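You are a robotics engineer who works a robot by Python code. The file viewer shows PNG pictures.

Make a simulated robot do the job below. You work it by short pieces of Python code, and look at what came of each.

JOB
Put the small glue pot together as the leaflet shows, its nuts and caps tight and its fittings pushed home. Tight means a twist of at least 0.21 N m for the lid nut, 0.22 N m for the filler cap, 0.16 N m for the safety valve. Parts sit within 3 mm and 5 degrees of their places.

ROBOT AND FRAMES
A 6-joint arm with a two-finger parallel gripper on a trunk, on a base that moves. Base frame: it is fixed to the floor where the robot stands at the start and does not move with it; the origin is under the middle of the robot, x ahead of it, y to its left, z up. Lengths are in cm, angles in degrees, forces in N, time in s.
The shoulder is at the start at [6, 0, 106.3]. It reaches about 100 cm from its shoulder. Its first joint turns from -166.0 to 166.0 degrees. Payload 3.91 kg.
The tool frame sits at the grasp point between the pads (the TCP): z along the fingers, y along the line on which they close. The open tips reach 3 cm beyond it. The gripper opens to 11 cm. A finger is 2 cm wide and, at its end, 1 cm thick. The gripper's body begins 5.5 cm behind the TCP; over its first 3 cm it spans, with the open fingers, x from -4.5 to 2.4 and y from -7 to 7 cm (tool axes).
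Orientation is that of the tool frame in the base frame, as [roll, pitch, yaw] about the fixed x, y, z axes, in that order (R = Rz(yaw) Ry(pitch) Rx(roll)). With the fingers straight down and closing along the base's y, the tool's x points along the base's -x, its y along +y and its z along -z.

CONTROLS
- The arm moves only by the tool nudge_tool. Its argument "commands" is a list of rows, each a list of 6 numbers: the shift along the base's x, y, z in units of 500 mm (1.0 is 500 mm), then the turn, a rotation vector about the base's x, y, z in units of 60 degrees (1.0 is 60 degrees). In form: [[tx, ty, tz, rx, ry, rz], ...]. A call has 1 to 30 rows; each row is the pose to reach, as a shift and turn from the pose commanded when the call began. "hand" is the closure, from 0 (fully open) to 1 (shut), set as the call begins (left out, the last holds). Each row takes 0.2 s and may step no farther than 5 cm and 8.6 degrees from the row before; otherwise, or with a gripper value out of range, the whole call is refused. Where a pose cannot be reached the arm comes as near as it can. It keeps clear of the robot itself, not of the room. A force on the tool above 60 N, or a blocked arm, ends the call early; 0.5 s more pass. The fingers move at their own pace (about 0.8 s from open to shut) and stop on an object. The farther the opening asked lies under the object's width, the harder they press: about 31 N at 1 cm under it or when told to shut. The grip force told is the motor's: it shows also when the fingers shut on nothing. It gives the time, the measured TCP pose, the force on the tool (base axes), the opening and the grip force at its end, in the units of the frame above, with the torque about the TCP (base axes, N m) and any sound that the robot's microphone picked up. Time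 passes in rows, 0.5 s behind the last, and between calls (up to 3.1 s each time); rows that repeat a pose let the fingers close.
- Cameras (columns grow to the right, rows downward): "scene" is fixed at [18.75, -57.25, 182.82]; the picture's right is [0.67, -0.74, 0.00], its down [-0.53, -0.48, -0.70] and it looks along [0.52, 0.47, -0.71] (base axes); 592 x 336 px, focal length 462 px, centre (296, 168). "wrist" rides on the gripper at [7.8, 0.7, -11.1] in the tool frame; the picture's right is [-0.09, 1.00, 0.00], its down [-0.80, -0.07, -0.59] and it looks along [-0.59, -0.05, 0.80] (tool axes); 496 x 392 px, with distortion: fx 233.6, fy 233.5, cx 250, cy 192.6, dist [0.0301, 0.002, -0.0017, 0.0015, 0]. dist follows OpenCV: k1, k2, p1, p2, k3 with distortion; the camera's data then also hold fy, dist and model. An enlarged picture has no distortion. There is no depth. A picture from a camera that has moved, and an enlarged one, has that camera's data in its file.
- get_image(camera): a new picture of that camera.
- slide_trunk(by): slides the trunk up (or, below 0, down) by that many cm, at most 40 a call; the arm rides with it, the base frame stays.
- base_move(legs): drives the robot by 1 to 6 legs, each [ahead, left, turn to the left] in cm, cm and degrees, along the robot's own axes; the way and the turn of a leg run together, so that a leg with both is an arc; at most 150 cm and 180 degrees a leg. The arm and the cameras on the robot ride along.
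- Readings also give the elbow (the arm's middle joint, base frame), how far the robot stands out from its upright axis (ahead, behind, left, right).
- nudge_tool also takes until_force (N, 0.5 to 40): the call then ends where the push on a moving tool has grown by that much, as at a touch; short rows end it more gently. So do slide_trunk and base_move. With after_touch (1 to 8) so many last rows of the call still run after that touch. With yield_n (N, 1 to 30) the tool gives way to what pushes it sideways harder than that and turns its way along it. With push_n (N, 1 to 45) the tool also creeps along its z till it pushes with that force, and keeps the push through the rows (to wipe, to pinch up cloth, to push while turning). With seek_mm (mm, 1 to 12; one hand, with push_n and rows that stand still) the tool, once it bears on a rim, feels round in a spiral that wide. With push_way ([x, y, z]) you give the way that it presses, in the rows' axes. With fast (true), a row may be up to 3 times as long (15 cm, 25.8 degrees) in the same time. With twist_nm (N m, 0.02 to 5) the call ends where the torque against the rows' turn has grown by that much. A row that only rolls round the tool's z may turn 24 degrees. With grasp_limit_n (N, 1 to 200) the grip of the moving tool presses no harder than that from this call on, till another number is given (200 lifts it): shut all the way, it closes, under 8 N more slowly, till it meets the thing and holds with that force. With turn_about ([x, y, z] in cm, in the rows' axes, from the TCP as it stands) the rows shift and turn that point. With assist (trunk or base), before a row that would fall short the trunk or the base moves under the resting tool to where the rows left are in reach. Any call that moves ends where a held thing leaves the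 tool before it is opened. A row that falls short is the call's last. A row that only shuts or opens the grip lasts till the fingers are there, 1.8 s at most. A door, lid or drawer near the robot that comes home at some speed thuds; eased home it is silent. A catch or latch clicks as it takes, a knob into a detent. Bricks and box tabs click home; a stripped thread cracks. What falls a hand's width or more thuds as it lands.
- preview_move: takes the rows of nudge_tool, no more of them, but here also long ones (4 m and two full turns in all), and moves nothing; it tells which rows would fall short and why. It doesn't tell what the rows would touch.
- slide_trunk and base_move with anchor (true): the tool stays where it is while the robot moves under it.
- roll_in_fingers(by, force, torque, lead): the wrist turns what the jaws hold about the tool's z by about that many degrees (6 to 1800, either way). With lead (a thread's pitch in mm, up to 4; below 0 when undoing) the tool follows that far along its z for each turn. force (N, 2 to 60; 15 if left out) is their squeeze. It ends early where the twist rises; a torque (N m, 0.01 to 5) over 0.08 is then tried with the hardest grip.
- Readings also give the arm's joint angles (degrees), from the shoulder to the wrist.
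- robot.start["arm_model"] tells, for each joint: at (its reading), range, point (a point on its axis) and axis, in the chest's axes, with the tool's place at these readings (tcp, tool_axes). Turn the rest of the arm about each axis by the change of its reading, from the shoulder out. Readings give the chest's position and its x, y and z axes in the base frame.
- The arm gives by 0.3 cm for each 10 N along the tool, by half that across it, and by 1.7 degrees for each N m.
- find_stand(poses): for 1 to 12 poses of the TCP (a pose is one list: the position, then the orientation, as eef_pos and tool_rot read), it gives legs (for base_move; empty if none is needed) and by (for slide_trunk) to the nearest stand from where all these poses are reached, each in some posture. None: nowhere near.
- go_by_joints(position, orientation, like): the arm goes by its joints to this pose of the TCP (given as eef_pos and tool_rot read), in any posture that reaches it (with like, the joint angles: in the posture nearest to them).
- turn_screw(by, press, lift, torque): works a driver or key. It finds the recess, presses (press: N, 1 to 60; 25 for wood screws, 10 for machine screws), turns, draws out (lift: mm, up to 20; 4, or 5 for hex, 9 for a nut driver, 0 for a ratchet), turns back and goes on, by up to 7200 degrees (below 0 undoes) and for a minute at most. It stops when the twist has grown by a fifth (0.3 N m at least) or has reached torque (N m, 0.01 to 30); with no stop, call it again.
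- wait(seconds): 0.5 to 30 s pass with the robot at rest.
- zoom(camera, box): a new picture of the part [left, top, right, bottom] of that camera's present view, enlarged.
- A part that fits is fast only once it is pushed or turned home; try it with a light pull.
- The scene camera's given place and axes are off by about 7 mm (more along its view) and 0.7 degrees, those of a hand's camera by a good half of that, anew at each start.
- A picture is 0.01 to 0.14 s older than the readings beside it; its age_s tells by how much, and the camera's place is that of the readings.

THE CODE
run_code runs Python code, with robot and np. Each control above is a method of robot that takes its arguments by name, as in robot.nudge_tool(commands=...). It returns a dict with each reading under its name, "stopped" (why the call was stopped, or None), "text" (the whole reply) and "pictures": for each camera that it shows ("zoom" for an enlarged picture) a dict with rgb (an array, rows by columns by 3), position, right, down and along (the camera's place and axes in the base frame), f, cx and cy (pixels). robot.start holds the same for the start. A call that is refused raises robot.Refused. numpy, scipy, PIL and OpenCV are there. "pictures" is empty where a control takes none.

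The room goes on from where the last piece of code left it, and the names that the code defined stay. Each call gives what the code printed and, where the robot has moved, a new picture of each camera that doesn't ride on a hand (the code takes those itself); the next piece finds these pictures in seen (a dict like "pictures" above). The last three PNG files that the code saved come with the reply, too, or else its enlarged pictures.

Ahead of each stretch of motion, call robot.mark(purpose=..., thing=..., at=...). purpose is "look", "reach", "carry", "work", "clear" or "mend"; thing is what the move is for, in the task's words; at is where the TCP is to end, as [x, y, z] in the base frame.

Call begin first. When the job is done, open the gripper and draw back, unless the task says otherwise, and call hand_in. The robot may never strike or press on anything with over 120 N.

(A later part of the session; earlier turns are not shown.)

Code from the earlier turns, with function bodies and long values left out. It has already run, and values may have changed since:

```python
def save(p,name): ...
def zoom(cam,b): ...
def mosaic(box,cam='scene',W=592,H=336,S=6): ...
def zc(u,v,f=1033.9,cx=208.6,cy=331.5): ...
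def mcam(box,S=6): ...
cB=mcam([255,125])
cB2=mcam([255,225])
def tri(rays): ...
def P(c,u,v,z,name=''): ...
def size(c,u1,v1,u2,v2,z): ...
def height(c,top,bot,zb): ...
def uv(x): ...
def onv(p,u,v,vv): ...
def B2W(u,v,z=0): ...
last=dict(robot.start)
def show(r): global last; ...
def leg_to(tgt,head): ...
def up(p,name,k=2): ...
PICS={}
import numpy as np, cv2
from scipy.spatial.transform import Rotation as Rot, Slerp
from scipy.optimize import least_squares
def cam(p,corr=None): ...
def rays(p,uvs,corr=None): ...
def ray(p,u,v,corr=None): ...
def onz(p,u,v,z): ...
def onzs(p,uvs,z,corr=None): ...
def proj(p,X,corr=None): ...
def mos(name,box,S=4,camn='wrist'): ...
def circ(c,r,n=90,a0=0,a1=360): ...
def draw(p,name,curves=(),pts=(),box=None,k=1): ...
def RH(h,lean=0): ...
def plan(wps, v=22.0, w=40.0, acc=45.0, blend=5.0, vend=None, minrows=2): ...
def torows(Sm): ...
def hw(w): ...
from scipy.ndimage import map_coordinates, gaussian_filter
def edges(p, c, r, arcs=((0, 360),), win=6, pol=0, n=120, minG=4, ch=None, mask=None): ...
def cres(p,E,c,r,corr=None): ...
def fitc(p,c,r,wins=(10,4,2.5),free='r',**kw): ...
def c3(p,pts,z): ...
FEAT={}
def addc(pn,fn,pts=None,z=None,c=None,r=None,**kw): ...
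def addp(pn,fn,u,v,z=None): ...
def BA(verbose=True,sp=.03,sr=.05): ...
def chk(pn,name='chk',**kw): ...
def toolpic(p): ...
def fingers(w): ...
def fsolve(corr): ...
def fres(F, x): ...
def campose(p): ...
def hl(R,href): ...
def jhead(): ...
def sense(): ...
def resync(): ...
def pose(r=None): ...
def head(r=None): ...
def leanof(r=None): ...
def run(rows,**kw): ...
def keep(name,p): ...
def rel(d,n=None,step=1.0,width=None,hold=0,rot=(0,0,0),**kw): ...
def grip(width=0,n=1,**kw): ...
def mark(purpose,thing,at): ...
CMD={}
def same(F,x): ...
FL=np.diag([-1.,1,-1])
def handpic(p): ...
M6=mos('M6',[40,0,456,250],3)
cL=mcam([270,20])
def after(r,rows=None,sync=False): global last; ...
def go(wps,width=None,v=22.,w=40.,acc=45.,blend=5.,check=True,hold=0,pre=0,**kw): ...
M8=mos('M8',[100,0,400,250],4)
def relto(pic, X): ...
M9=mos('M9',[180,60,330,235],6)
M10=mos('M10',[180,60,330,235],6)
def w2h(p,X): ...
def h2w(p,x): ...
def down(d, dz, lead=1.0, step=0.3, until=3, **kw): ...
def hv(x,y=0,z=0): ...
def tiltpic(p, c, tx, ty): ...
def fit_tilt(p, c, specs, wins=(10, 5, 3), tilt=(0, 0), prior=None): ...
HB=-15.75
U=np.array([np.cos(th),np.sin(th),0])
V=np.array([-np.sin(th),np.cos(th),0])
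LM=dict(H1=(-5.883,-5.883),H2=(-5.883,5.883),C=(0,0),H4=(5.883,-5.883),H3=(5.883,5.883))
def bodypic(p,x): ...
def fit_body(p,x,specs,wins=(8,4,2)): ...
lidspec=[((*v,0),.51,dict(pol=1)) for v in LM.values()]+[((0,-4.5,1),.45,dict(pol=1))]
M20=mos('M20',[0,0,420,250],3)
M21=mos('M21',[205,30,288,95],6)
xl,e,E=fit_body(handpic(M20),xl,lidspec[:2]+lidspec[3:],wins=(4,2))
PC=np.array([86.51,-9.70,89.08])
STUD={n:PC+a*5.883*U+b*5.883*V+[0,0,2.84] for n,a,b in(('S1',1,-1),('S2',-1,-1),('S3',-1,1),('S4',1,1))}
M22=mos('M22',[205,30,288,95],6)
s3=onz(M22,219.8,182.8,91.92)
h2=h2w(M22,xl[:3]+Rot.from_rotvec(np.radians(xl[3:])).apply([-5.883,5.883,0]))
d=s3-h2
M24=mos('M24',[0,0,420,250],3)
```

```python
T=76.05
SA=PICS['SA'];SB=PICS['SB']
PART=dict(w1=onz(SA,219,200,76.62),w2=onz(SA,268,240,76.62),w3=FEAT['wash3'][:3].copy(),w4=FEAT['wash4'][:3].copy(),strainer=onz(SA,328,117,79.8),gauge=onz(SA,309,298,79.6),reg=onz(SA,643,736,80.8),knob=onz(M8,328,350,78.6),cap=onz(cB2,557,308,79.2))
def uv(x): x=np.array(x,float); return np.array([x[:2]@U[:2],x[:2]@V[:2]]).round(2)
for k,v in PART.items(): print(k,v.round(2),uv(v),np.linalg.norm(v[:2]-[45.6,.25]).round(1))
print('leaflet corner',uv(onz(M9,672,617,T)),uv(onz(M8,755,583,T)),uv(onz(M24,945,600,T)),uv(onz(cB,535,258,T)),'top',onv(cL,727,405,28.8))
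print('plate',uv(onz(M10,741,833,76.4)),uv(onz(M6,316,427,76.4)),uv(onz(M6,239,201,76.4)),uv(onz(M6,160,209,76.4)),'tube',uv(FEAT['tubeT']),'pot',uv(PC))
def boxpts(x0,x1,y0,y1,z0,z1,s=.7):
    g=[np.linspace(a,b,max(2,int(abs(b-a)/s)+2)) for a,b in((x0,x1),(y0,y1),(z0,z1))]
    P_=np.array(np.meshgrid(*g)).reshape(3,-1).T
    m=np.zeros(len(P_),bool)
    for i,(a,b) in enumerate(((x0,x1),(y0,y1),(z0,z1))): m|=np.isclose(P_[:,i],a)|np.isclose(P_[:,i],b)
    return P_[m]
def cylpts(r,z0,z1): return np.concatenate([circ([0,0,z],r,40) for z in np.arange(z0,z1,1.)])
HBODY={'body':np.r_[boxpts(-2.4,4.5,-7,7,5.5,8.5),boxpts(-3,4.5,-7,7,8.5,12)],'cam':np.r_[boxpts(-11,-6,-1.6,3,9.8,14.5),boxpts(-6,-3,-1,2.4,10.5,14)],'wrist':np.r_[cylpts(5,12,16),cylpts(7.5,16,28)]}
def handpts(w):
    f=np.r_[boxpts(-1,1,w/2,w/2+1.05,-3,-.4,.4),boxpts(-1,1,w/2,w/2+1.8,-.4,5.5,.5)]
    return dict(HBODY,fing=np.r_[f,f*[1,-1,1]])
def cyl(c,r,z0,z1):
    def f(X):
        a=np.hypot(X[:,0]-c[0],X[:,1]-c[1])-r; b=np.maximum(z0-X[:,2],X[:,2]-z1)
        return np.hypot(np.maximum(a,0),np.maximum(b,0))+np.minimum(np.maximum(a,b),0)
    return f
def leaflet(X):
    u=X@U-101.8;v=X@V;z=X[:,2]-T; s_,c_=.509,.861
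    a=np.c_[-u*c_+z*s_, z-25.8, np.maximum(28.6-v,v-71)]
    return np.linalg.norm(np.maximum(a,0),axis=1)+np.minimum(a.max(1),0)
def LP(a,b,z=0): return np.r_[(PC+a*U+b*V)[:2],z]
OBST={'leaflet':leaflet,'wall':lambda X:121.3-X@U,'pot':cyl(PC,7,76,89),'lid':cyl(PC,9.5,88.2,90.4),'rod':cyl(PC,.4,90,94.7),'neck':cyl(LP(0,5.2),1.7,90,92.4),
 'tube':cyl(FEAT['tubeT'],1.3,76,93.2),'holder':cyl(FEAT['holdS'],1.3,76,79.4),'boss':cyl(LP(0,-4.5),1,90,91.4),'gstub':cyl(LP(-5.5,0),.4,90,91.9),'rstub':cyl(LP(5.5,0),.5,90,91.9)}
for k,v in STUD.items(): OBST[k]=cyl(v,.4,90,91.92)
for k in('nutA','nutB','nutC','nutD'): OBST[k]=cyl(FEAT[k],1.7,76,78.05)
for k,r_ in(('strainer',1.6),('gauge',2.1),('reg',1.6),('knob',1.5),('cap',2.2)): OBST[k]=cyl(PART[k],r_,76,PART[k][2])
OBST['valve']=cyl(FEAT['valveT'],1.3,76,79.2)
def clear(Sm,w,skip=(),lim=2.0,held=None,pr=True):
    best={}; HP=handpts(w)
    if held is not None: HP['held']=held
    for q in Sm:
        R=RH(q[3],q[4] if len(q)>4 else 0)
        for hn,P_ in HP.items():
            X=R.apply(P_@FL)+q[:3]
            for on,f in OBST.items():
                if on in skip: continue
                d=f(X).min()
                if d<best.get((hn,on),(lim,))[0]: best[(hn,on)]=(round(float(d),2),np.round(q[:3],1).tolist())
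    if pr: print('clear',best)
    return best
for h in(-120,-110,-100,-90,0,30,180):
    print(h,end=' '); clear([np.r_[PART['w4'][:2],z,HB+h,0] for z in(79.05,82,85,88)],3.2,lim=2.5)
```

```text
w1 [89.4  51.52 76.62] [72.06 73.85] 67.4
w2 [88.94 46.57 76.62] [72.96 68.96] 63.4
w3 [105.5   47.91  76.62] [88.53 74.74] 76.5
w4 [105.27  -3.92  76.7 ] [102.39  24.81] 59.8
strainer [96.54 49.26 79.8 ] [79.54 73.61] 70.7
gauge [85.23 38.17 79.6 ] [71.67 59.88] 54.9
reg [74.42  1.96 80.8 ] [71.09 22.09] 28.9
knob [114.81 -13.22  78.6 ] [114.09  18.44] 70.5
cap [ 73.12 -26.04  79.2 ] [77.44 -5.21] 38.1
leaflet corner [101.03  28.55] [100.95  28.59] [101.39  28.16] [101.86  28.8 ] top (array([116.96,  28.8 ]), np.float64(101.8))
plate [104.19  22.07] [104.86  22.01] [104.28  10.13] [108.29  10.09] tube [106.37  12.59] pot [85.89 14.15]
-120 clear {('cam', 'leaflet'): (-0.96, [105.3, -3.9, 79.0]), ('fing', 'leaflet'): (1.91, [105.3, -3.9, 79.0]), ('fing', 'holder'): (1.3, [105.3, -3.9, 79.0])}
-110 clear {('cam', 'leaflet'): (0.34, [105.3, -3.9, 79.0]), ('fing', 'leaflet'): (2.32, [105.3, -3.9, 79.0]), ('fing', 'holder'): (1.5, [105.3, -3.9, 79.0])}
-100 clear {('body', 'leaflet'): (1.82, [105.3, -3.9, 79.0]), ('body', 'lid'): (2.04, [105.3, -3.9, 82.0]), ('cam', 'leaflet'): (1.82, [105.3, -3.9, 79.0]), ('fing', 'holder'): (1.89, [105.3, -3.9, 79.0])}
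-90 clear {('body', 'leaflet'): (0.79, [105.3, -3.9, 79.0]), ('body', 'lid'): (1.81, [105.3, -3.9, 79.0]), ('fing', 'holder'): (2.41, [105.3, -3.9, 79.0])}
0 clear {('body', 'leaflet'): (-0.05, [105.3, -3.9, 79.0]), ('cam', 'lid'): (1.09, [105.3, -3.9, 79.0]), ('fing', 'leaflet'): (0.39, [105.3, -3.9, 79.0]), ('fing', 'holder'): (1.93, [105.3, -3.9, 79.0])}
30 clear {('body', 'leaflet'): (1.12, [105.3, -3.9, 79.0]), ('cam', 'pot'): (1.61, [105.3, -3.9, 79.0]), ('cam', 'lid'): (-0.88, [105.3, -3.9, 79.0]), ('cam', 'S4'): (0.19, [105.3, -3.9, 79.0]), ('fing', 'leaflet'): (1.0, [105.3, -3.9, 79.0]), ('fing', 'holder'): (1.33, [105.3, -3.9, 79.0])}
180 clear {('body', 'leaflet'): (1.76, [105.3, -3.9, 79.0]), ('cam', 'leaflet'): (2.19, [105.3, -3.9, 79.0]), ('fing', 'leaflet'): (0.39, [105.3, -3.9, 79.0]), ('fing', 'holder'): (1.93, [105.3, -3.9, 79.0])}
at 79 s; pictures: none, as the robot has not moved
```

```python
w=PART['w4']; h=HB-99; p=CMD['p'].copy()
wps=[(p[0],p[1],100.5,HB),(w[0]-1,w[1],100.5,h+6),(w[0],w[1],95,h),(w[0],w[1],82.5,h)]
clear(plan(wps,blend=3),4.3,lim=1.8)
mark('reach','washer',[w[0],w[1],79.1])
go(wps,width=4.3,pre=1,v=20,w=42,blend=3)
M25=mos('M25',[170,70,335,235],6)
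```

```text
clear {('fing', 'lid'): (1.1, [88.0, -4.8, 94.5]), ('fing', 'rod'): (0.75, [88.0, -4.8, 94.5]), ('fing', 'neck'): (0.35, [88.0, -4.8, 94.5])}
t 83.7 cmd [105.27  -3.92  82.5 ] cam [105.42  -3.77  82.26] read [105.32, -3.74, 82.24] h,lean,roll [-114.94    0.05   -0.13] | F [0.3, 0.0, 0.3] M [0.0, 0.06, 0.0] w 4.27 g 0.1 j7 117.1
at 84 s; pictures: scene, M25.png
```

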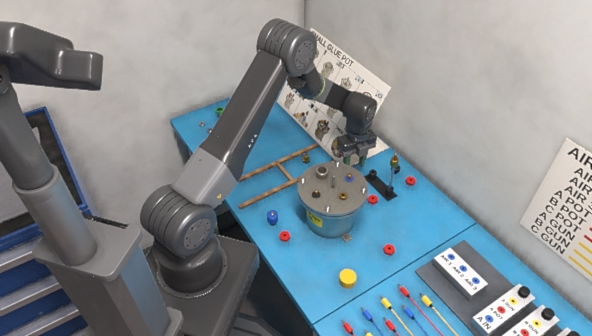

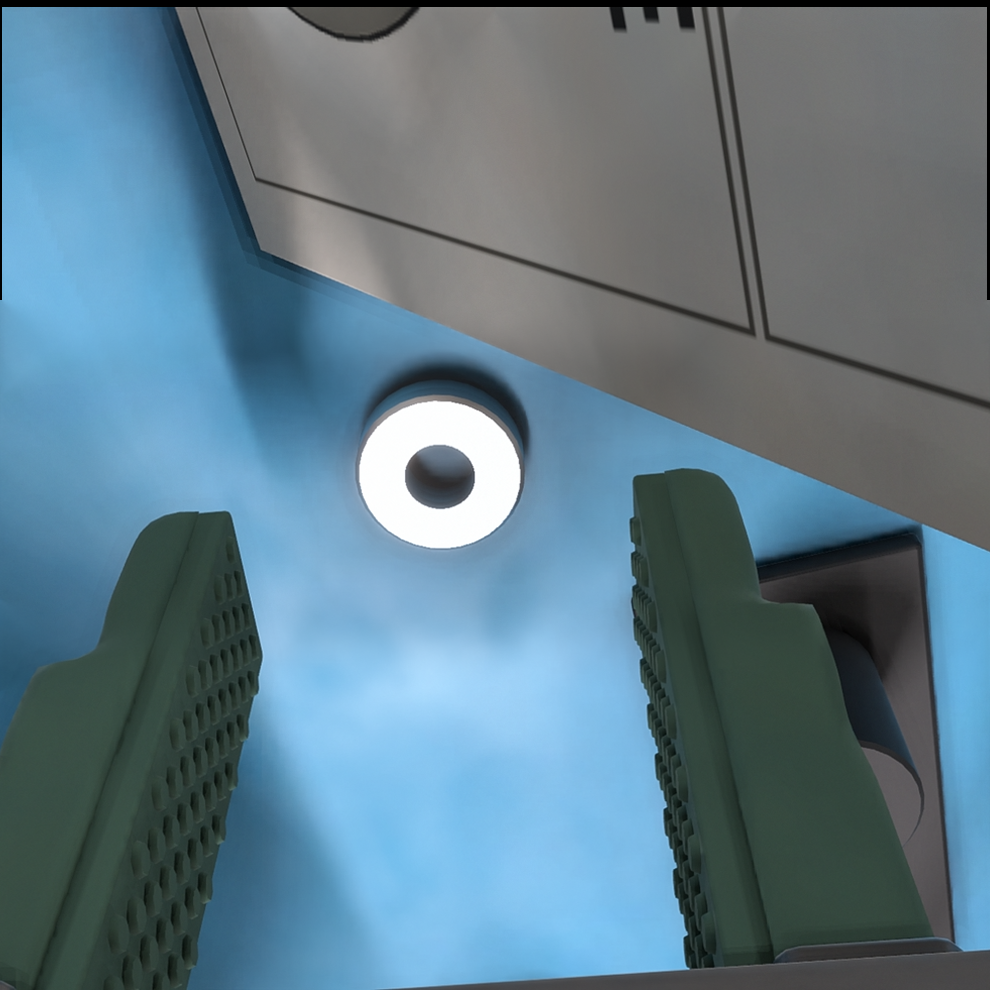

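```python
zw=76.65
c,r_,E,e=fitc(M25,*c3(M25,[(405,476),(440,445),(475,476),(440,508)],zw),pol=1,wins=(3,2)); print(c,r_,e,w2h(M25,c))
c2,r2,E,e=fitc(M25,c,1.02,pol=-1,ch=(1,0,0),arcs=((-90,90),),wins=(4,2)); print(c2,r2,e,size(M25,356,470,524,470,zw-.1))
WRI=r_
def touch_down(d,zt,width=None,until=2.5,over=.55):
    # to the bench or a face at TCP height zt; sideways correction d on the way
    dz=CMD['p'][2]-zt; zs=list(np.linspace(0,dz-.45,max(3,int(np.ceil((dz-.45)/.48)))+1)[1:]); n=len(zs)
    zs+=list(np.arange(dz-.25,dz+over,.15)); rows=[]
    for i,z in enumerate(zs): s=1-(1-min(1,(i+1)/max(2,n-1)))**2; rows.append([float(d[0]*s/50),float(d[1]*s/50),float(-z/50),0,0,0])
    kw={} if width is None else dict(hand=hw(width))
    return run(rows,until_force=until,**kw)
touch_down(c-M25['tcp'],79.15,width=3.2)
grip(0)
M26=mos('M26',[205,135,288,200],6)
```

```text
[105.25992859  -3.84574906  76.65      ] 0.45304508277150707 0.11060342577511013 [ 0.13406139 -0.09614014 -5.60930318]
[105.25873375  -3.84536591  76.65      ] 1.0385711165347962 0.13839871878788887 2.17
t 86.5 cmd [105.12  -4.    79.15] cam [105.11  -3.89  79.21] read [105.01, -3.98, 78.99] h,lean,roll [-114.89    0.1    -0.05] | F [-0.2, 0.0, 0.9] M [0.0, 0.02, 0.02] w 3.17 g 0.1 j7 117.0
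   > stopped in row 12: the force on the tool changed by as much as was asked; the commanded pose now lies on the row's line, as far along as the tool got
t 87.3 cmd [105.12  -4.    79.15] cam [105.06  -3.94  79.22] read [104.97, -4.02, 79.0] h,lean,roll [-114.89    0.1    -0.13] | F [0.6, 0.3, 0.4] M [-0.02, -0.03, 0.02] w 2.05 g 31.0 j7 116.9
   > mean force: [0.06, -0.12, 0.36]
at 87 s; pictures: scene, M26.png
```

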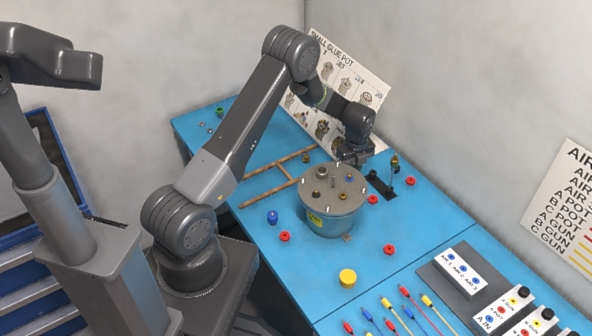

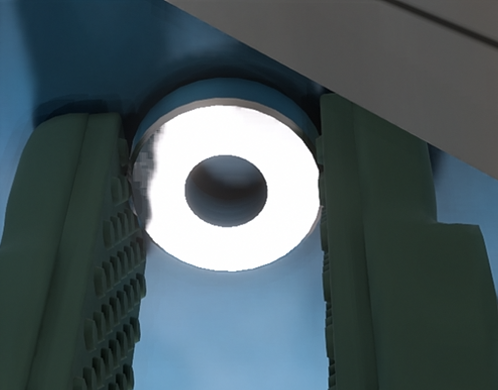

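```python
def washer_in_hand(p,z=-2.4):
    hp=handpic(p); best=None
    for x0 in(-.3,0,.3):
        try: c,r_,E,e=fitc(hp,[x0,0,z],.455,pol=0,wins=(14,5,2))
        except Exception: continue
        sc=len(E)-200*abs(r_-.455)-30*e
        if best is None or sc>best[0]: best=(sc,c,r_,e,len(E))
    return best[1:]
print(washer_in_hand(M26))
wh=washer_in_hand(M26)[0]
s=STUD['S4']; p=CMD['p'].copy(); h=CMD['h']; tg=s-hv(wh[0],wh[1])-[0.03,0.1,0]
wps=[(p[0],p[1],98.5,h),(tg[0],tg[1],98.5,h),(tg[0],tg[1],96.9,h)]
clear(plan(wps,blend=3),2.1,lim=1.5)
mark('carry','washer',[tg[0],tg[1],93.4])
go(wps,v=18,blend=3)
M27=mos('M27',[170,100,335,235],6)
```

```text
(array([-0.1886933 , -0.01747646, -2.4       ]), np.float64(0.4536872900054927), 0.13250066051353734, 120)
clear {}
t 89.9 cmd [93.68 -5.91 96.9 ] cam [93.52 -5.75 96.66] read [93.4, -5.87, 96.61] h,lean,roll [-114.92    0.07   -0.2 ] | F [0.6, -0.4, -0.4] M [0.02, -0.04, 0.02] w 2.05 g 31.7 j7 115.2
at 90 s; pictures: scene, M27.png
```

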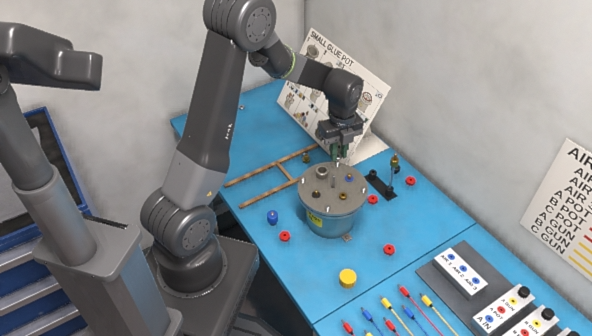

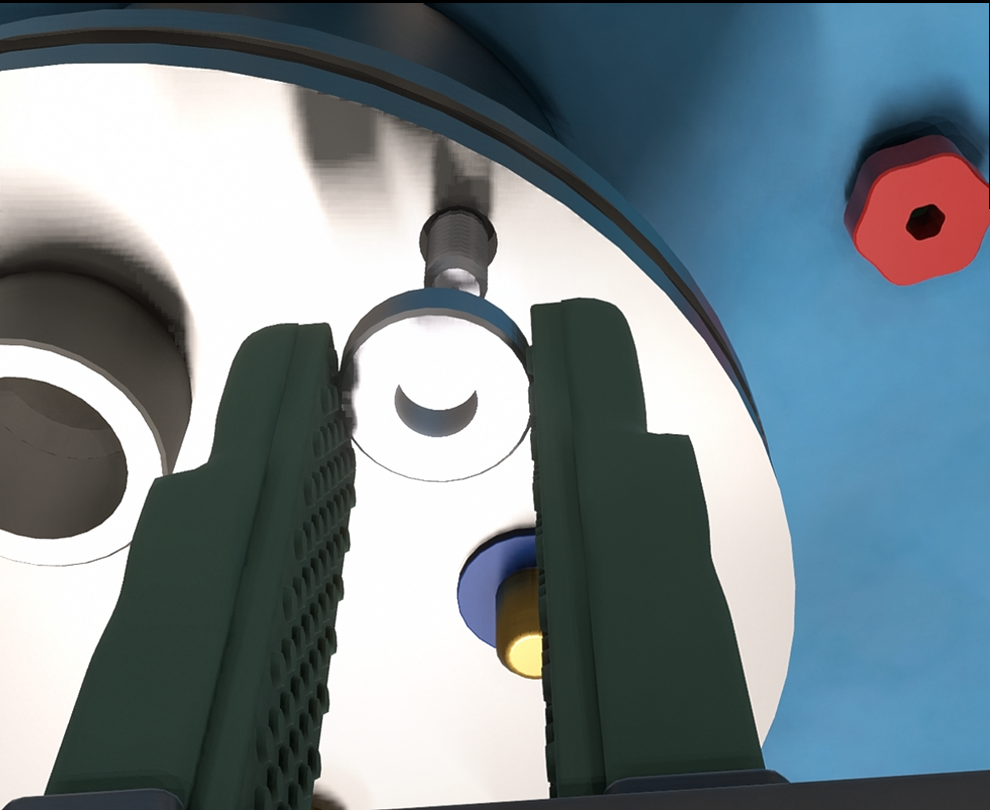

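```python
x24,e,E=fit_body(handpic(M24),xl,[((0,0,0),9.5,dict(pol=-1,ch=(1,0,0),arcs=((60,130),(230,280)))),((0,-4.5,1),.45,dict(pol=1)),((0,5.2,2),1.237,dict(pol=0,arcs=((-60,240),))),((-5.883,5.883,0),.51,dict(pol=1,arcs=((90,270),)))],wins=(4,2)); print(x24.round(3),e)
q=bodypic(handpic(M24),x24)
a=fitc(q,*c3(q,[(713,207),(731,186),(749,209),(732,228)],1.55),pol=-1,wins=(2,1.5)); b=fitc(q,*c3(q,[(27,275),(42,264),(67,292),(55,301)],1.55),pol=-1,wins=(2,1.5))
print('studs in lid frame',a[:2],b[:2],'lid z',h2w(M24,x24[:3]))
ZL=90.37
def lidpic(p):
    # camera in the lid's frame (u, v, up), by the readings
    return bodypic(p,np.r_[PC[:2],ZL,0,0,HB])
def locate(p,specs,wins=(14,6,2.5),x0=None,show=None):
    q0=lidpic(p); x=np.zeros(3) if x0 is None else np.array(x0,float); edges(p,PC,1.); q0['_g']=p['_g']
    sh=lambda x:dict(q0,position=q0['position']+x)
    for w in wins:
        Es=[edges(sh(x),np.array(o,float),r,win=w,n=72 if r<3 else 200,**kw) for o,r,kw in specs]
        def rs(x): return np.concatenate([cres(sh(x),E,np.array(o,float),r) for E,(o,r,kw) in zip(Es,specs) if len(E)]+[x/.1*.3])
        s=least_squares(rs,x,loss='cauchy',f_scale=max(.5,w/8)); x=s.x
    print('locate',x.round(3),[(len(E),round(float(np.median(np.abs(cres(sh(x),E,np.array(o,float),r)))),2)) if len(E) else 0 for E,(o,r,kw) in zip(Es,specs)])
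    if show: draw(sh(x),show,pts=np.concatenate([E for E in Es if len(E)]))
    q=sh(x); Rl=Rot.from_euler('z',HB,degrees=True)
    q['tool']=Rl.inv().apply(p['tcp']-np.r_[PC[:2],ZL])+x; q['Rt']=Rl.inv()*p['R']; return q
def l2w(d): return d[0]*U+d[1]*V
q=locate(M27,[((0,0,0),9.5,dict(pol=-1,ch=(1,0,0),arcs=((-20,75),))),((0,5.2,2),1.237,dict(pol=1,arcs=((-80,90),))),((5.883,5.883,0),.51,dict(pol=1,arcs=((-20,20),(150,190))))],show='c1')
st_=fitc(q,[5.883,5.883,1.55],.3,pol=-1,arcs=((20,140),),wins=(5,2)); print(st_[:2],st_[3])
wl=q['tool']+q['Rt'].apply(FL@wh); print('washer',wl)
draw(q,'c2',curves=[circ([5.883,5.883,1.55],.3,20),circ([5.883,5.883,0],.51,20),circ(wl,.454,20)],box=[370,180,540,450],k=4)
```

```text
[-0.13  -5.217 -3.176  0.186 -0.049  0.001] 0.206963913054265
studs in lid frame (array([-5.85783428,  5.93533783,  1.55      ]), np.float64(0.29763821067636975)) (array([-5.84569096, -5.77417625,  1.55      ]), np.float64(0.2959448887557328)) lid z [86.33391767 -9.80165545 90.3481256 ]
locate [ 0.022 -0.04   0.095] [(52, 0.18), (32, 0.19), (16, 0.35)]
(array([5.89488143, 5.93952116, 1.55      ]), np.float64(0.29266619116160103)) 0.14590267172585103
washer [5.70052635 5.84754745 3.98617252]
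at 90 s; pictures: c1.png, c2.png
```

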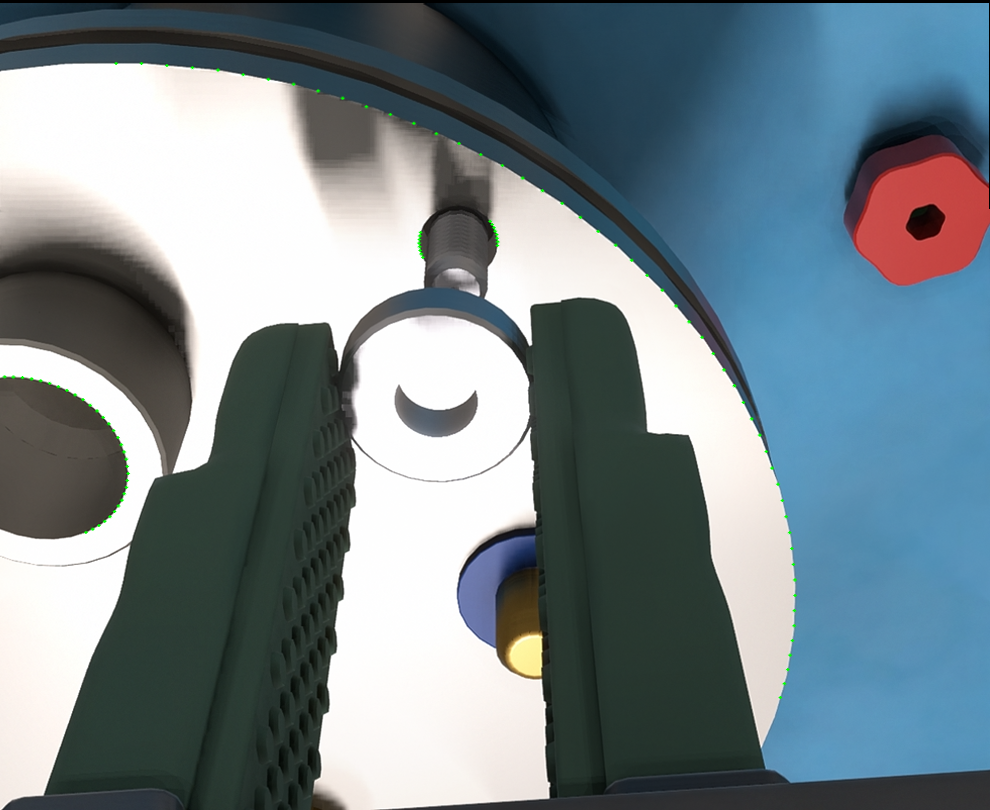

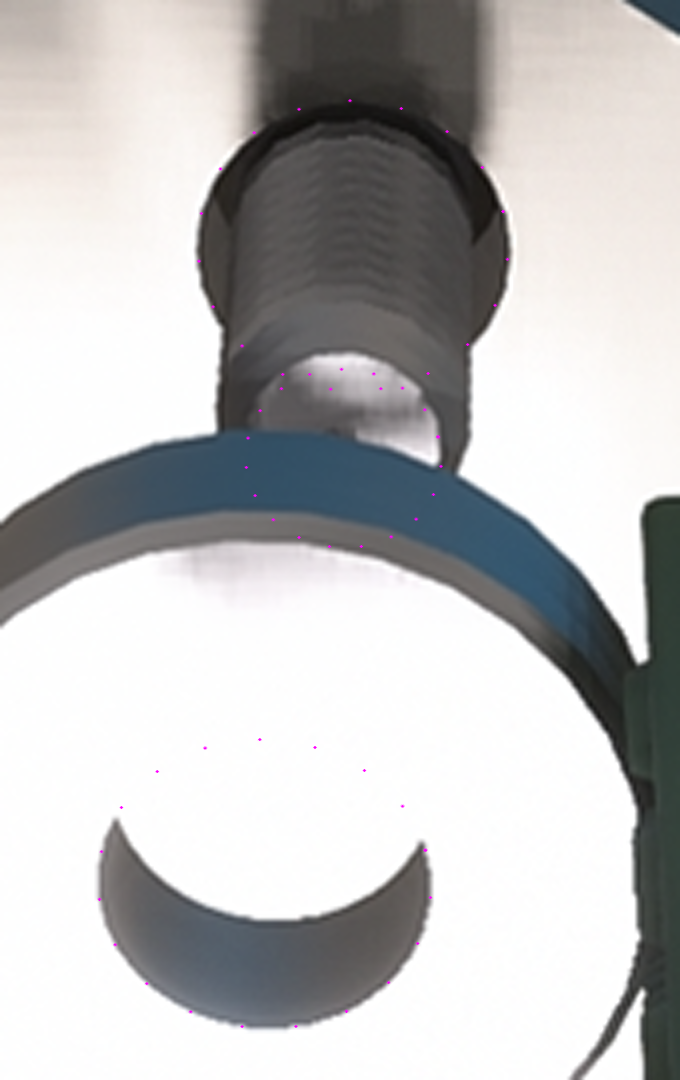

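```python
def place(d,dz,lead=1.2,until=3,over=.55,step=.3,**kw):
    n1=max(2,int(np.ceil(lead/.45))); zs=list(np.linspace(0,lead,n1+1)[1:]); zs+=list(np.linspace(lead,dz-.3,max(1,int(np.ceil((dz-.3-lead)/step)))+1)[1:]); zs+=list(np.arange(dz-.1,dz+over,.17)); rows=[]
    for i,z in enumerate(zs): s=1-(1-min(1,(i+1)/n1))**2; rows.append([float(d[0]*s/50),float(d[1]*s/50),float(-z/50),0,0,0])
    z0=CMD['p'][2]; r=run(rows,until_force=until,**kw); print('went down',round(z0-CMD['p'][2],2),'of',round(dz,2)); return z0-CMD['p'][2]
place(l2w(np.array([5.895,5.94])-wl[:2]),q['tool'][2]-3.0)
M28=mos('M28',[205,135,288,200],6)
```

```text
t 91.9 cmd [93.89 -5.88 94.9 ] cam [93.96 -5.73 94.94] read [93.67, -5.79, 94.79] h,lean,roll [-114.82    0.07   -0.13] | F [0.9, 0.6, 0.7] M [0.01, 0.03, -0.01] w 2.05 g 31.2 j7 115.2
   > stopped in row 7: the force on the tool changed by as much as was asked; the commanded pose now lies on the row's line, as far along as the tool got
went down 2.0 of 3.39
at 92 s; pictures: scene, M28.png
```

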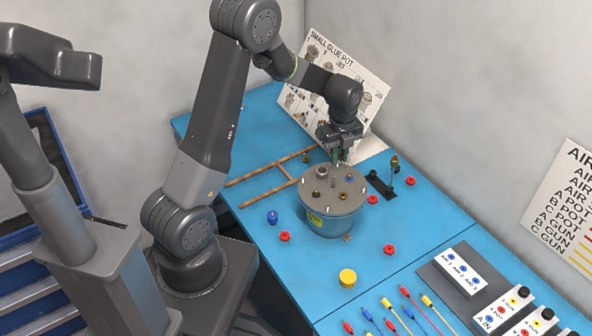

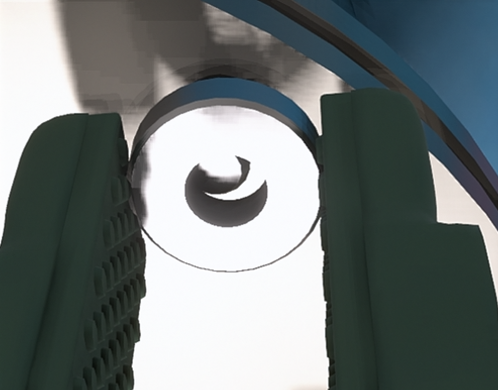

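```python
M29=mos('M29',[170,100,335,235],6)
q=locate(M29,[((0,0,0),9.5,dict(pol=-1,ch=(1,0,0),arcs=((-20,75),))),((0,5.2,2),1.237,dict(pol=1,arcs=((-80,90),)))])
wl=q['tool']+q['Rt'].apply(FL@wh); print('washer',wl,'tool',q['tool'])
def cmdl(p): return Rot.from_euler('z',HB,degrees=True).inv().apply(p['cmd']-np.r_[PC[:2],ZL])
print('cmd',cmdl(M29),cmdl(M27))
draw(q,'c2',curves=[circ([5.895,5.94,1.55],.3,20),circ(wl,.454,20)],box=[350,280,540,490],k=4)
```

```text
locate [-0.052 -0.026  0.011] [(47, 0.26), (25, 0.13)]
washer [6.04889483 6.00664155 2.18249816] tool [6.04215093 5.81969952 4.58268936]
cmd [6.0634872  5.68195973 4.52848995] [5.86901355 5.58950717 6.53      ]
at 92 s; pictures: M29.png, c2.png
```

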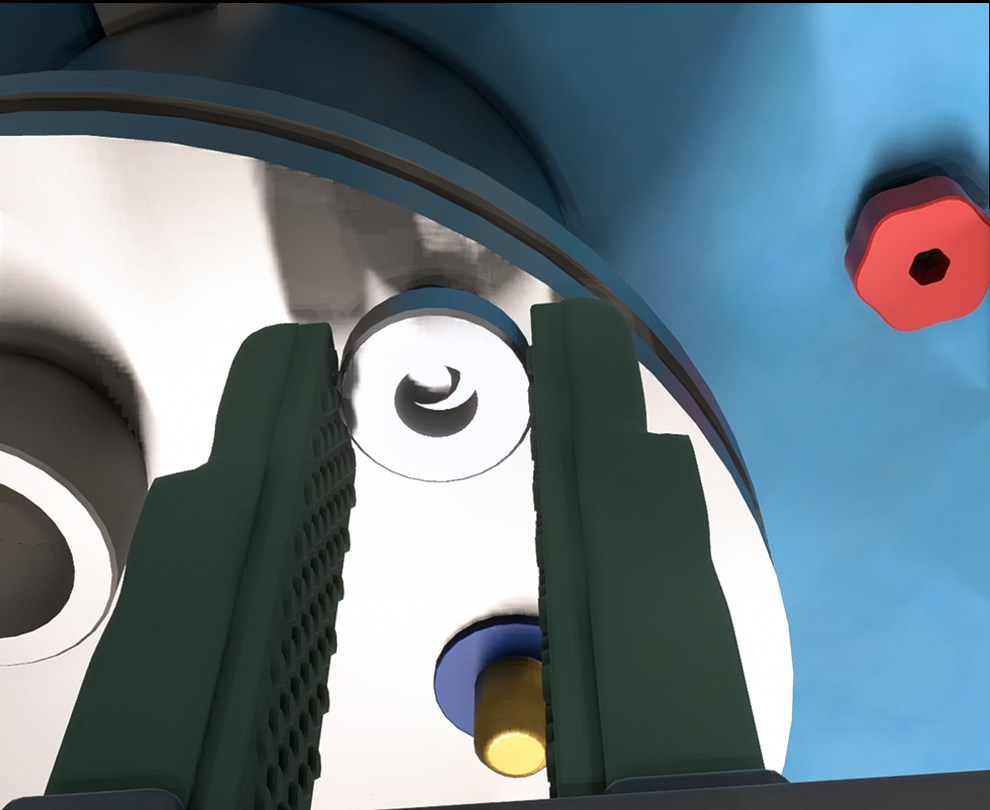

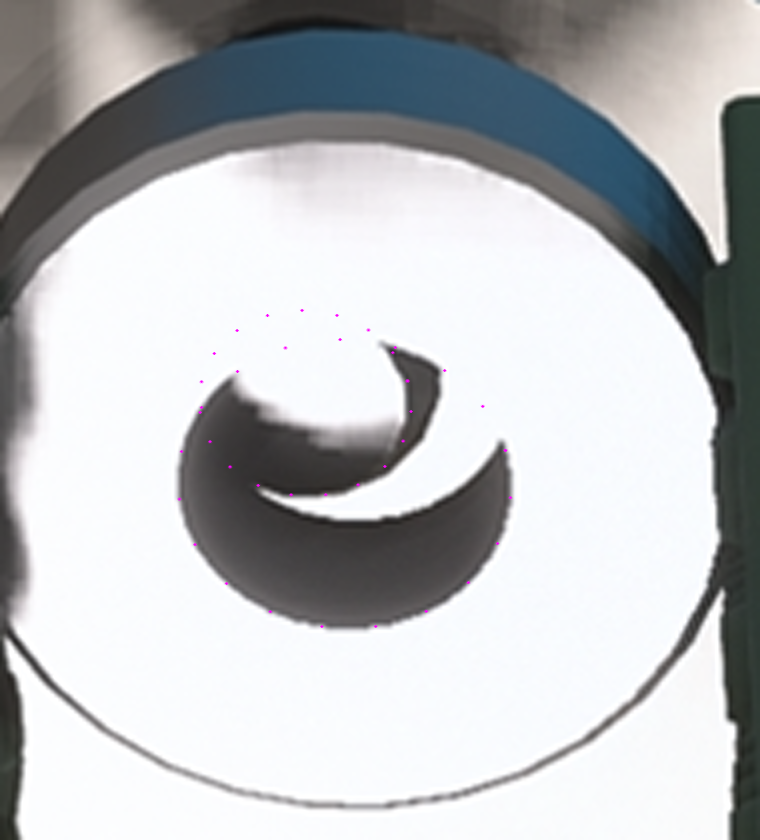

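```python
def insert(d,dz,until=3,over=.55,step=.25,first=0.0,**kw):
    zs=[first,first+.1]+list(np.linspace(first+.1,dz-.3,max(1,int(np.ceil((dz-.4-first)/step)))+1)[1:])+list(np.arange(dz-.1,dz+over,.17))
    rows=[[float(d[0]/50),float(d[1]/50),float(-z/50),0,0,0] for z in zs]
    z0=CMD['p'][2]; r=run(rows,until_force=until,**kw); print('went down',round(z0-CMD['p'][2],2),'of',round(dz,2)); return z0-CMD['p'][2]
insert(l2w([-0.15,-0.067]),1.58)
print(last['robot x, y, heading'],last['chest position'])
M30=mos('M30',[205,135,288,200],6)
```

```text
t 94.7 cmd [93.73 -5.9  93.36] cam [93.75 -5.64 93.39] read [93.53, -5.85, 93.27] h,lean,roll [-114.88    0.07   -0.27] | F [-0.4, -0.4, 0.0] M [0.03, 0.01, -0.02] w 2.05 g 30.7 j7 115.2
   > stopped in row 11: the force on the tool changed by as much as was asked; the commanded pose now lies on the row's line, as far along as the tool got
went down 1.54 of 1.58
[39.87, -2.16, 25.0] [40.27, -2.29, 106.27]
at 95 s; pictures: scene, M30.png
```

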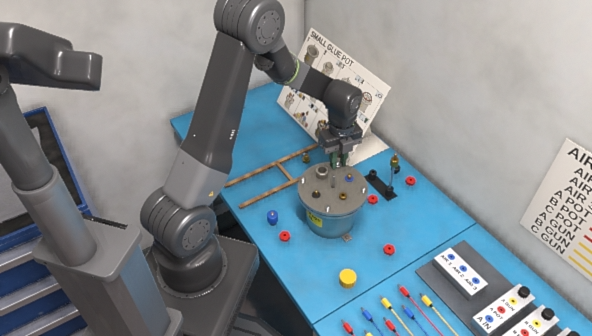

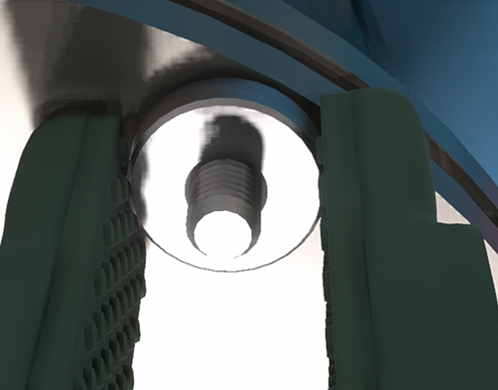

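```python
OBST['wallL']=lambda X:83.5-X@V
def plan(wps,v=22.,w=40.,acc=45.,blend=5.,slow=0.,minrows=2,vs=2.2):
    p,R=pose(); Q=[np.r_[p,head(),leanof()]]
    for q in wps:
        q=list(q)+[None]*(5-len(q)); Q.append(np.array([np.nan if a is None else a for a in q],float))
    Q=np.array(Q); s=np.r_[0,np.cumsum(np.linalg.norm(np.diff(Q[:,:3],axis=0),axis=1)+1e-3)]
    if np.isnan(Q[-1,4]): Q[-1,4]=0
    for c in (3,4):
        ok=~np.isnan(Q[:,c]); Q[:,c]=np.interp(s,s[ok],Q[ok,c])
    D=[Q[0]]; bl=np.broadcast_to(blend,(max(1,len(Q)-2),))
    for i in range(1,len(Q)-1):
        a,b=s[i]-s[i-1],s[i+1]-s[i]
        A=Q[i]+(Q[i-1]-Q[i])*min(bl[i-1]/a,.5 if i>1 else .7); B=Q[i]+(Q[i+1]-Q[i])*min(bl[i-1]/b,.5 if i<len(Q)-2 else .7)
        D+=list(np.linspace(D[-1],A,20)[1:])
        D+=[(1-t)**2*A+2*t*(1-t)*Q[i]+t*t*B for t in np.linspace(0,1,20)[1:]]
    D+=list(np.linspace(D[-1],Q[-1],40)[1:]); D=np.array(D); d=np.diff(D,axis=0)
    m=np.r_[0,np.cumsum(np.maximum(np.linalg.norm(d[:,:3],axis=1),np.hypot(d[:,3],d[:,4])*v/w)+1e-9)]; Lm=m[-1]
    ss=np.linspace(0,Lm,4001); sm=(ss[1:]+ss[:-1])/2; rem=Lm-sm
    vv=np.minimum(v,np.minimum(np.sqrt(2*acc*sm),np.sqrt(2*acc*rem)))
    if slow: vv=np.minimum(vv,np.sqrt(vs**2+2*acc*np.maximum(0,rem-slow)))
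    tt=np.r_[0,np.cumsum(np.diff(ss)/vv)]; n=max(minrows,int(np.ceil(tt[-1]/0.2)))
    sr=np.interp(np.linspace(0,tt[-1],n+1)[1:],tt,ss)
    return np.array([np.interp(sr,m,D[:,c]) for c in range(5)]).T
def go(wps,width=None,v=23.,w=41.,acc=45.,blend=5.,hold=0,pre=0,slow=0.,held=None,skip=(),minclear=.25,**kw):
    Sm=plan(wps,v,w,acc,blend,slow); k=1.0
    while len(Sm)+hold+pre>30: k*=1.04; Sm=plan(wps,v*k,w*k,acc*k,blend,slow)
    rows=torows(Sm); d=np.diff(np.r_[[np.zeros(6)],rows],axis=0)
    if np.linalg.norm(d[:,:3],axis=1).max()*50>4.95 or np.linalg.norm(d[:,3:],axis=1).max()*60>8.55: kw['fast']=True; print('fast rows',round(k,2))
    full=np.r_[[np.r_[CMD['p'],head(),leanof()]],Sm]; dense=np.concatenate([np.linspace(full[i],full[i+1],4)[1:] for i in range(len(Sm))])
    b=clear(dense,last['gripper_width'] if width is None else width,skip=skip,lim=1.2,held=held)
    if b and min(x[0] for x in b.values())<minclear: raise RuntimeError('clearance')
    rows=[[0.]*6]*pre+rows+[rows[-1]]*hold
    t=robot.preview_move(commands=rows)['text']
    if 'every row is in reach' not in t: print('PREVIEW',t); raise RuntimeError('reach')
    if width is not None: kw['hand']=hw(width)
    return run(rows,**kw)
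OBST['S4']=cyl(STUD['S4'],.4,90,91.92)
def to_washer(n,h):
    w=PART[n]; p=CMD['p'].copy(); d=(w-p)[:2]; d/=np.linalg.norm(d)
    mark('reach','washer',[w[0],w[1],79.1])
    go([(p[0],p[1],100,CMD['h']),(w[0]-12*d[0],w[1]-12*d[1],97,None),(w[0],w[1],88,h),(w[0],w[1],81.3,h)],width=3.2,pre=1,blend=[3,8,4],slow=1.0)
    return mos('Mw',[185,105,310,205],6)
Mw=to_washer('w3',HB-10)
```

```text
clear {('fing', 'lid'): (0.27, [93.7, -5.9, 93.7]), ('fing', 'neck'): (1.11, [93.7, -5.9, 93.7]), ('fing', 'S4'): (1.13, [93.7, -5.9, 94.3])}
t 100.0 cmd [105.5   47.91  81.3 ] cam [105.58  48.14  81.23] read [105.47, 48.1, 81.2] h,lean,roll [-25.98   0.22  -0.01] | F [0.4, 0.2, 0.3] M [0.01, -0.02, 0.02] w 3.15 g 0.1 j7 69.4
at 100 s; pictures: scene, Mw.png
```

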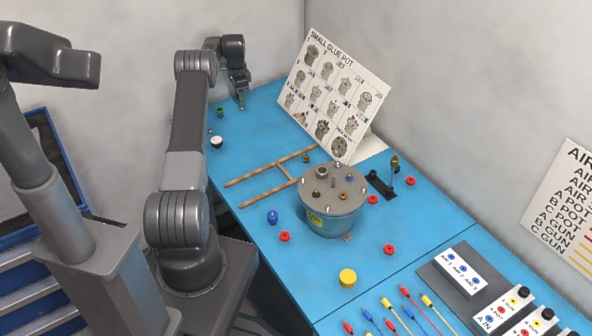

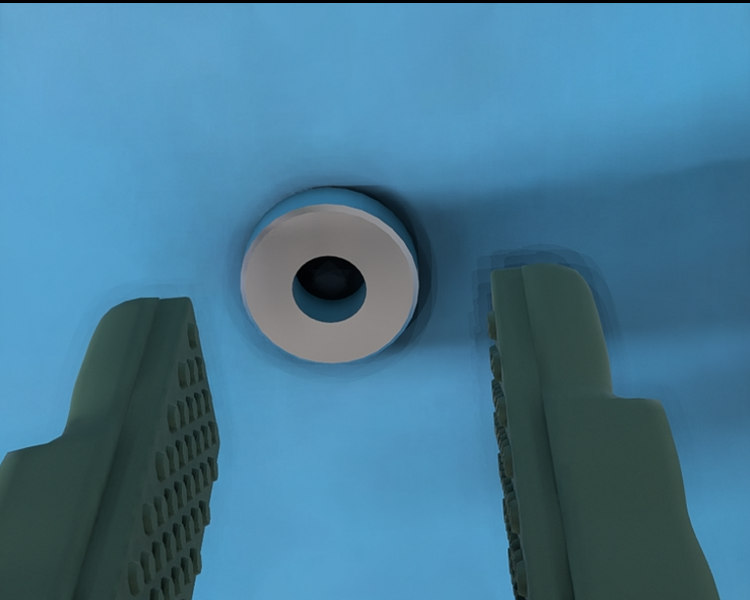

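```python
def findc(p,c,r,span=.6,pol=1,ch=(1,0,0),arcs=((0,360),),step=.04):
    edges(p,c,r); G=p['_g']@np.array(ch,np.float32); c=np.array(c,float)
    a=np.concatenate([np.radians(np.linspace(a0,a1,max(6,int((a1-a0)/9)))) for a0,a1 in arcs]); u=np.c_[np.cos(a),np.sin(a),0*a]
    g=np.arange(-span,span+1e-6,step); D=np.array(np.meshgrid(g,g,[0.])).reshape(3,-1).T
    def smp(rr):
        q=proj(p,(c+D[:,None,:]+rr*u[None]).reshape(-1,3)); return map_coordinates(G,[q[:,1],q[:,0]],order=1,mode='nearest').reshape(len(D),-1)
    df=smp(r+.035)-smp(r-.035); df=np.abs(df) if pol==0 else df*pol
    sc=np.clip(df,-30,30).mean(1); return c+D[np.argmax(sc)]
def autoc(p,c,r,span=.6,pol=1,ch=(1,0,0),arcs=((0,360),),free='r'):
    c0=findc(p,c,r,span,pol,ch,arcs); kw=dict(pol=pol,ch=ch if pol else None,arcs=arcs)
    c,r_,E,e=fitc(p,c0,r,wins=(4,2),free=free,**kw); print('circle',c.round(3),round(r_,3),len(E),round(e,2)); return c,r_,E
STL={'S1':(5.9,-5.815),'S2':(-5.85,-5.81),'S3':(-5.858,5.935),'S4':(5.895,5.94)}
BIAS=np.array([0.0,0.13,0])
def lw(a,b,z=0): return np.r_[(PC+a*U+b*V)[:2],ZL+z]
def pick_washer(n,p):
    c,r_,E=autoc(p,np.r_[PART[n][:2],76.65],.453)
    assert abs(r_-.453)<.02
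    touch_down(c-p['tcp'],CMD['p'][2]-(p['tcp'][2]-79.07)); grip(0)
    assert 1.9<last['gripper_width']<2.2
    m=mos('Mh',[205,135,288,200],6); c,r_,E=autoc(handpic(m),[0,0,-2.4],.454,span=.5); return c
def carry_washer(sn,wh,h):
    p=CMD['p'].copy(); a=np.radians(h); tg=lw(*STL[sn])-np.array([wh[0]*np.cos(a)-wh[1]*np.sin(a),wh[0]*np.sin(a)+wh[1]*np.cos(a),0])-BIAS
    d=(tg-p)[:2]; d/=np.linalg.norm(d)
    mark('carry','washer',[tg[0],tg[1],93.4])
    go([(p[0],p[1],87,CMD['h']),(p[0]+14*d[0],p[1]+14*d[1],99.5,None),(tg[0],tg[1],99.5,h),(tg[0],tg[1],95.3,h)],blend=[4,8,2.5],slow=1.6)
    return mos('Mp',[110,70,400,235],4)
wh=pick_washer('w3',Mw)
Mp=carry_washer('S1',wh,HB-10)
```

```text
circle [105.388  47.908  76.65 ] 0.452 120 0.07
t 102.5 cmd [105.3   47.67  78.95] cam [105.42  47.8   78.95] read [105.25, 47.72, 78.95] h,lean,roll [-26.06   0.19  -0.08] | F [0.3, -1.5, 0.6] M [-0.01, 0.03, 0.01] w 3.17 g 0.0 j7 69.4
   > stopped in row 10: the force on the tool changed by as much as was asked; the commanded pose now lies on the row's line, as far along as the tool got
t 103.3 cmd [105.3   47.67  78.95] cam [105.36  47.76  78.95] read [105.2, 47.68, 78.95] h,lean,roll [-26.05   0.19  -0.15] | F [0.5, 0.9, 0.4] M [0.03, 0.01, -0.04] w 1.91 g 30.8 j7 69.4
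   > mean force: [0.08, -0.05, 0.42]
circle [ 0.079 -0.015 -2.4  ] 0.455 120 0.09
clear {('fing', 'S1'): (0.65, [90.5, -17.0, 95.3])}
t 109.0 cmd [ 90.55 -16.98  95.3 ] cam [ 90.38 -17.03  95.44] read [90.48, -17.04, 95.47] h,lean,roll [-26.03   0.17  -0.07] | F [-0.3, -0.1, -0.6] M [0.02, 0.0, 0.0] w 1.91 g 31.0 j7 12.7
at 109 s; pictures: scene, Mh.png, Mp.png
```

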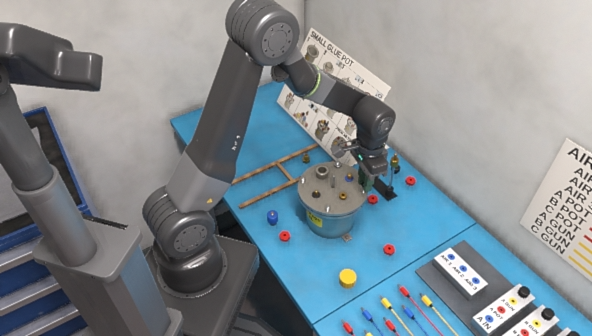

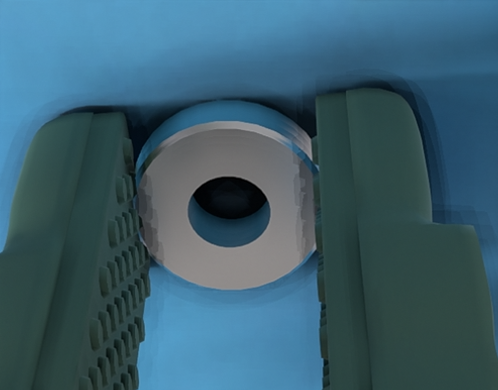

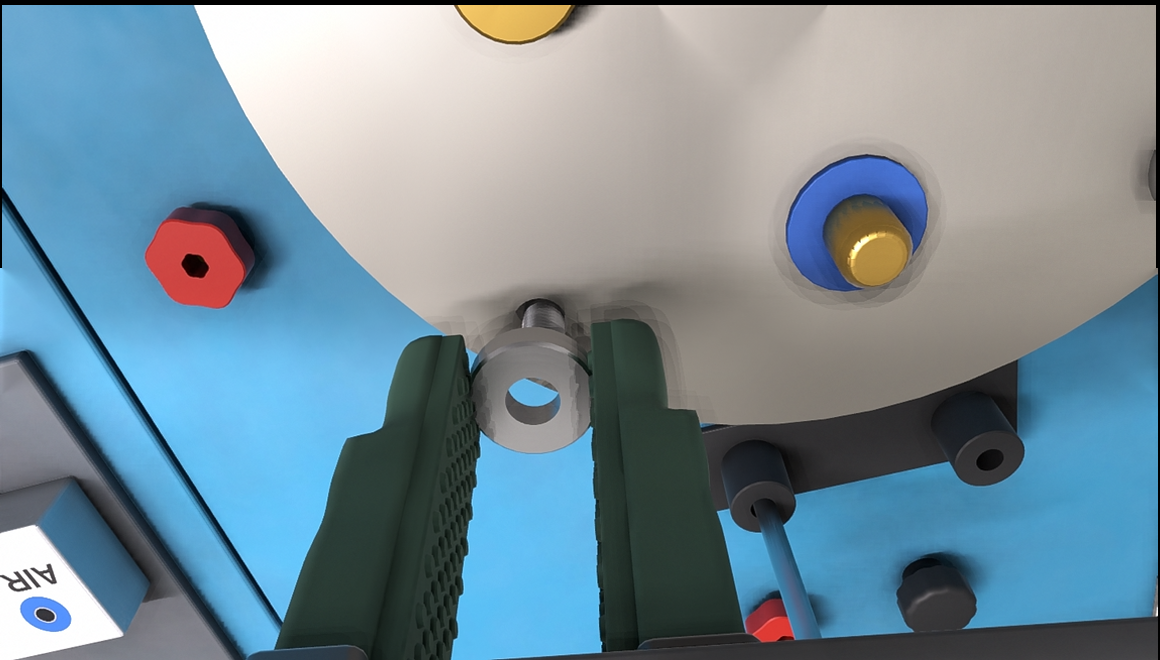

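```python
def green(v): return np.any((v[:,1]>v[:,0]*1.18+2)&(v[:,1]>v[:,2]*1.03))
EDGE=((0,0,0),9.5,dict(pol=-1,ch=(1,0,0),mask=green,minG=8))
def visarcs(p,o,r,heldr=1.6):
    # arcs of a lid-frame circle that are in the picture and not behind the hand
    q=lidpic(p); a=np.arange(0,360,5); uvp=proj(q,np.array(o,float)+r*np.c_[np.cos(np.radians(a)),np.sin(np.radians(a)),0*a])
    hp=handpic(p); m=np.ones(p['rgb'].shape[:2],np.uint8); w=p['w']
    for P_ in (boxpts(-1.2,1.2,-w/2-1.2,w/2+1.2,-3.1,0),boxpts(-1.2,1.2,-w/2-2,w/2+2,-.5,5.5),boxpts(-2.6,4.5,-7,7,5.3,6),np.r_[circ([0,0,-3.2],heldr),circ([0,0,0],heldr)]):
        cv2.fillConvexPoly(m,cv2.convexHull(proj(hp,P_).astype(np.int32)),0)
    ok=(uvp[:,0]>15)&(uvp[:,1]>25)&(uvp[:,0]<m.shape[1]-15)&(uvp[:,1]<m.shape[0]-15)
    ok[ok]=m[uvp[ok,1].astype(int),uvp[ok,0].astype(int)]>0
    arcs=[];s=None
    for i,k in enumerate(list(ok)+[False]):
        if k and s is None: s=i
        if not k and s is not None:
            if i-s>2: arcs.append((a[s],a[i-1]))
            s=None
    return tuple(arcs)
def loc(p,specs,heldr=1.6,**kw):
    sp=[(o,r,dict(k,arcs=visarcs(p,o,r,heldr))) for o,r,k in specs]; sp=[s for s in sp if s[2]['arcs']]
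    return locate(p,sp,**kw)
q=loc(Mp,[EDGE,((5.883,-5.883,0),.51,dict(pol=1))],heldr=1.2,show='c1')
print('blue disc',fitc(q,[5.5,0,.1],1.1,pol=1,ch=(1,0,-1),arcs=((70,290),),wins=(12,4,2))[:2],'stub',fitc(q,[5.5,0,1.55],.38,pol=-1,wins=(6,2))[:2],'boss',fitc(q,[0,-4.5,1],1.0,pol=1,ch=(0,0,1),arcs=((-50,30),),wins=(8,3))[:2])
wl=q['tool']+q['Rt'].apply(FL@wh); print('washer',wl,'stud',STL['S1'],'tool',q['tool'],'cmd',cmdl(Mp))
draw(q,'c2',curves=[circ([*STL['S1'],0],.4,20),circ([5.883,-5.883,0],.51,20),circ(wl,.454,20)],box=[460,280,620,460],k=5)
```

```text
locate [0.144 0.075 0.011] [(37, 0.2), (12, 0.15)]
blue disc (array([ 5.55565274, -0.01505134,  0.1       ]), np.float64(1.2022306401672147)) stub (array([ 5.53486966, -0.01838782,  1.55      ]), np.float64(0.45026716045562487)) boss (array([ 0.01490412, -4.50290445,  1.        ]), np.float64(0.9926961349192853))
washer [ 5.93596794 -5.96357642  2.68609614] stud (5.9, -5.815) tool [ 5.8541384  -5.93002503  5.08582339] cmd [ 5.85991607 -5.91127809  4.93      ]
at 109 s; pictures: c1.png, c2.png
```

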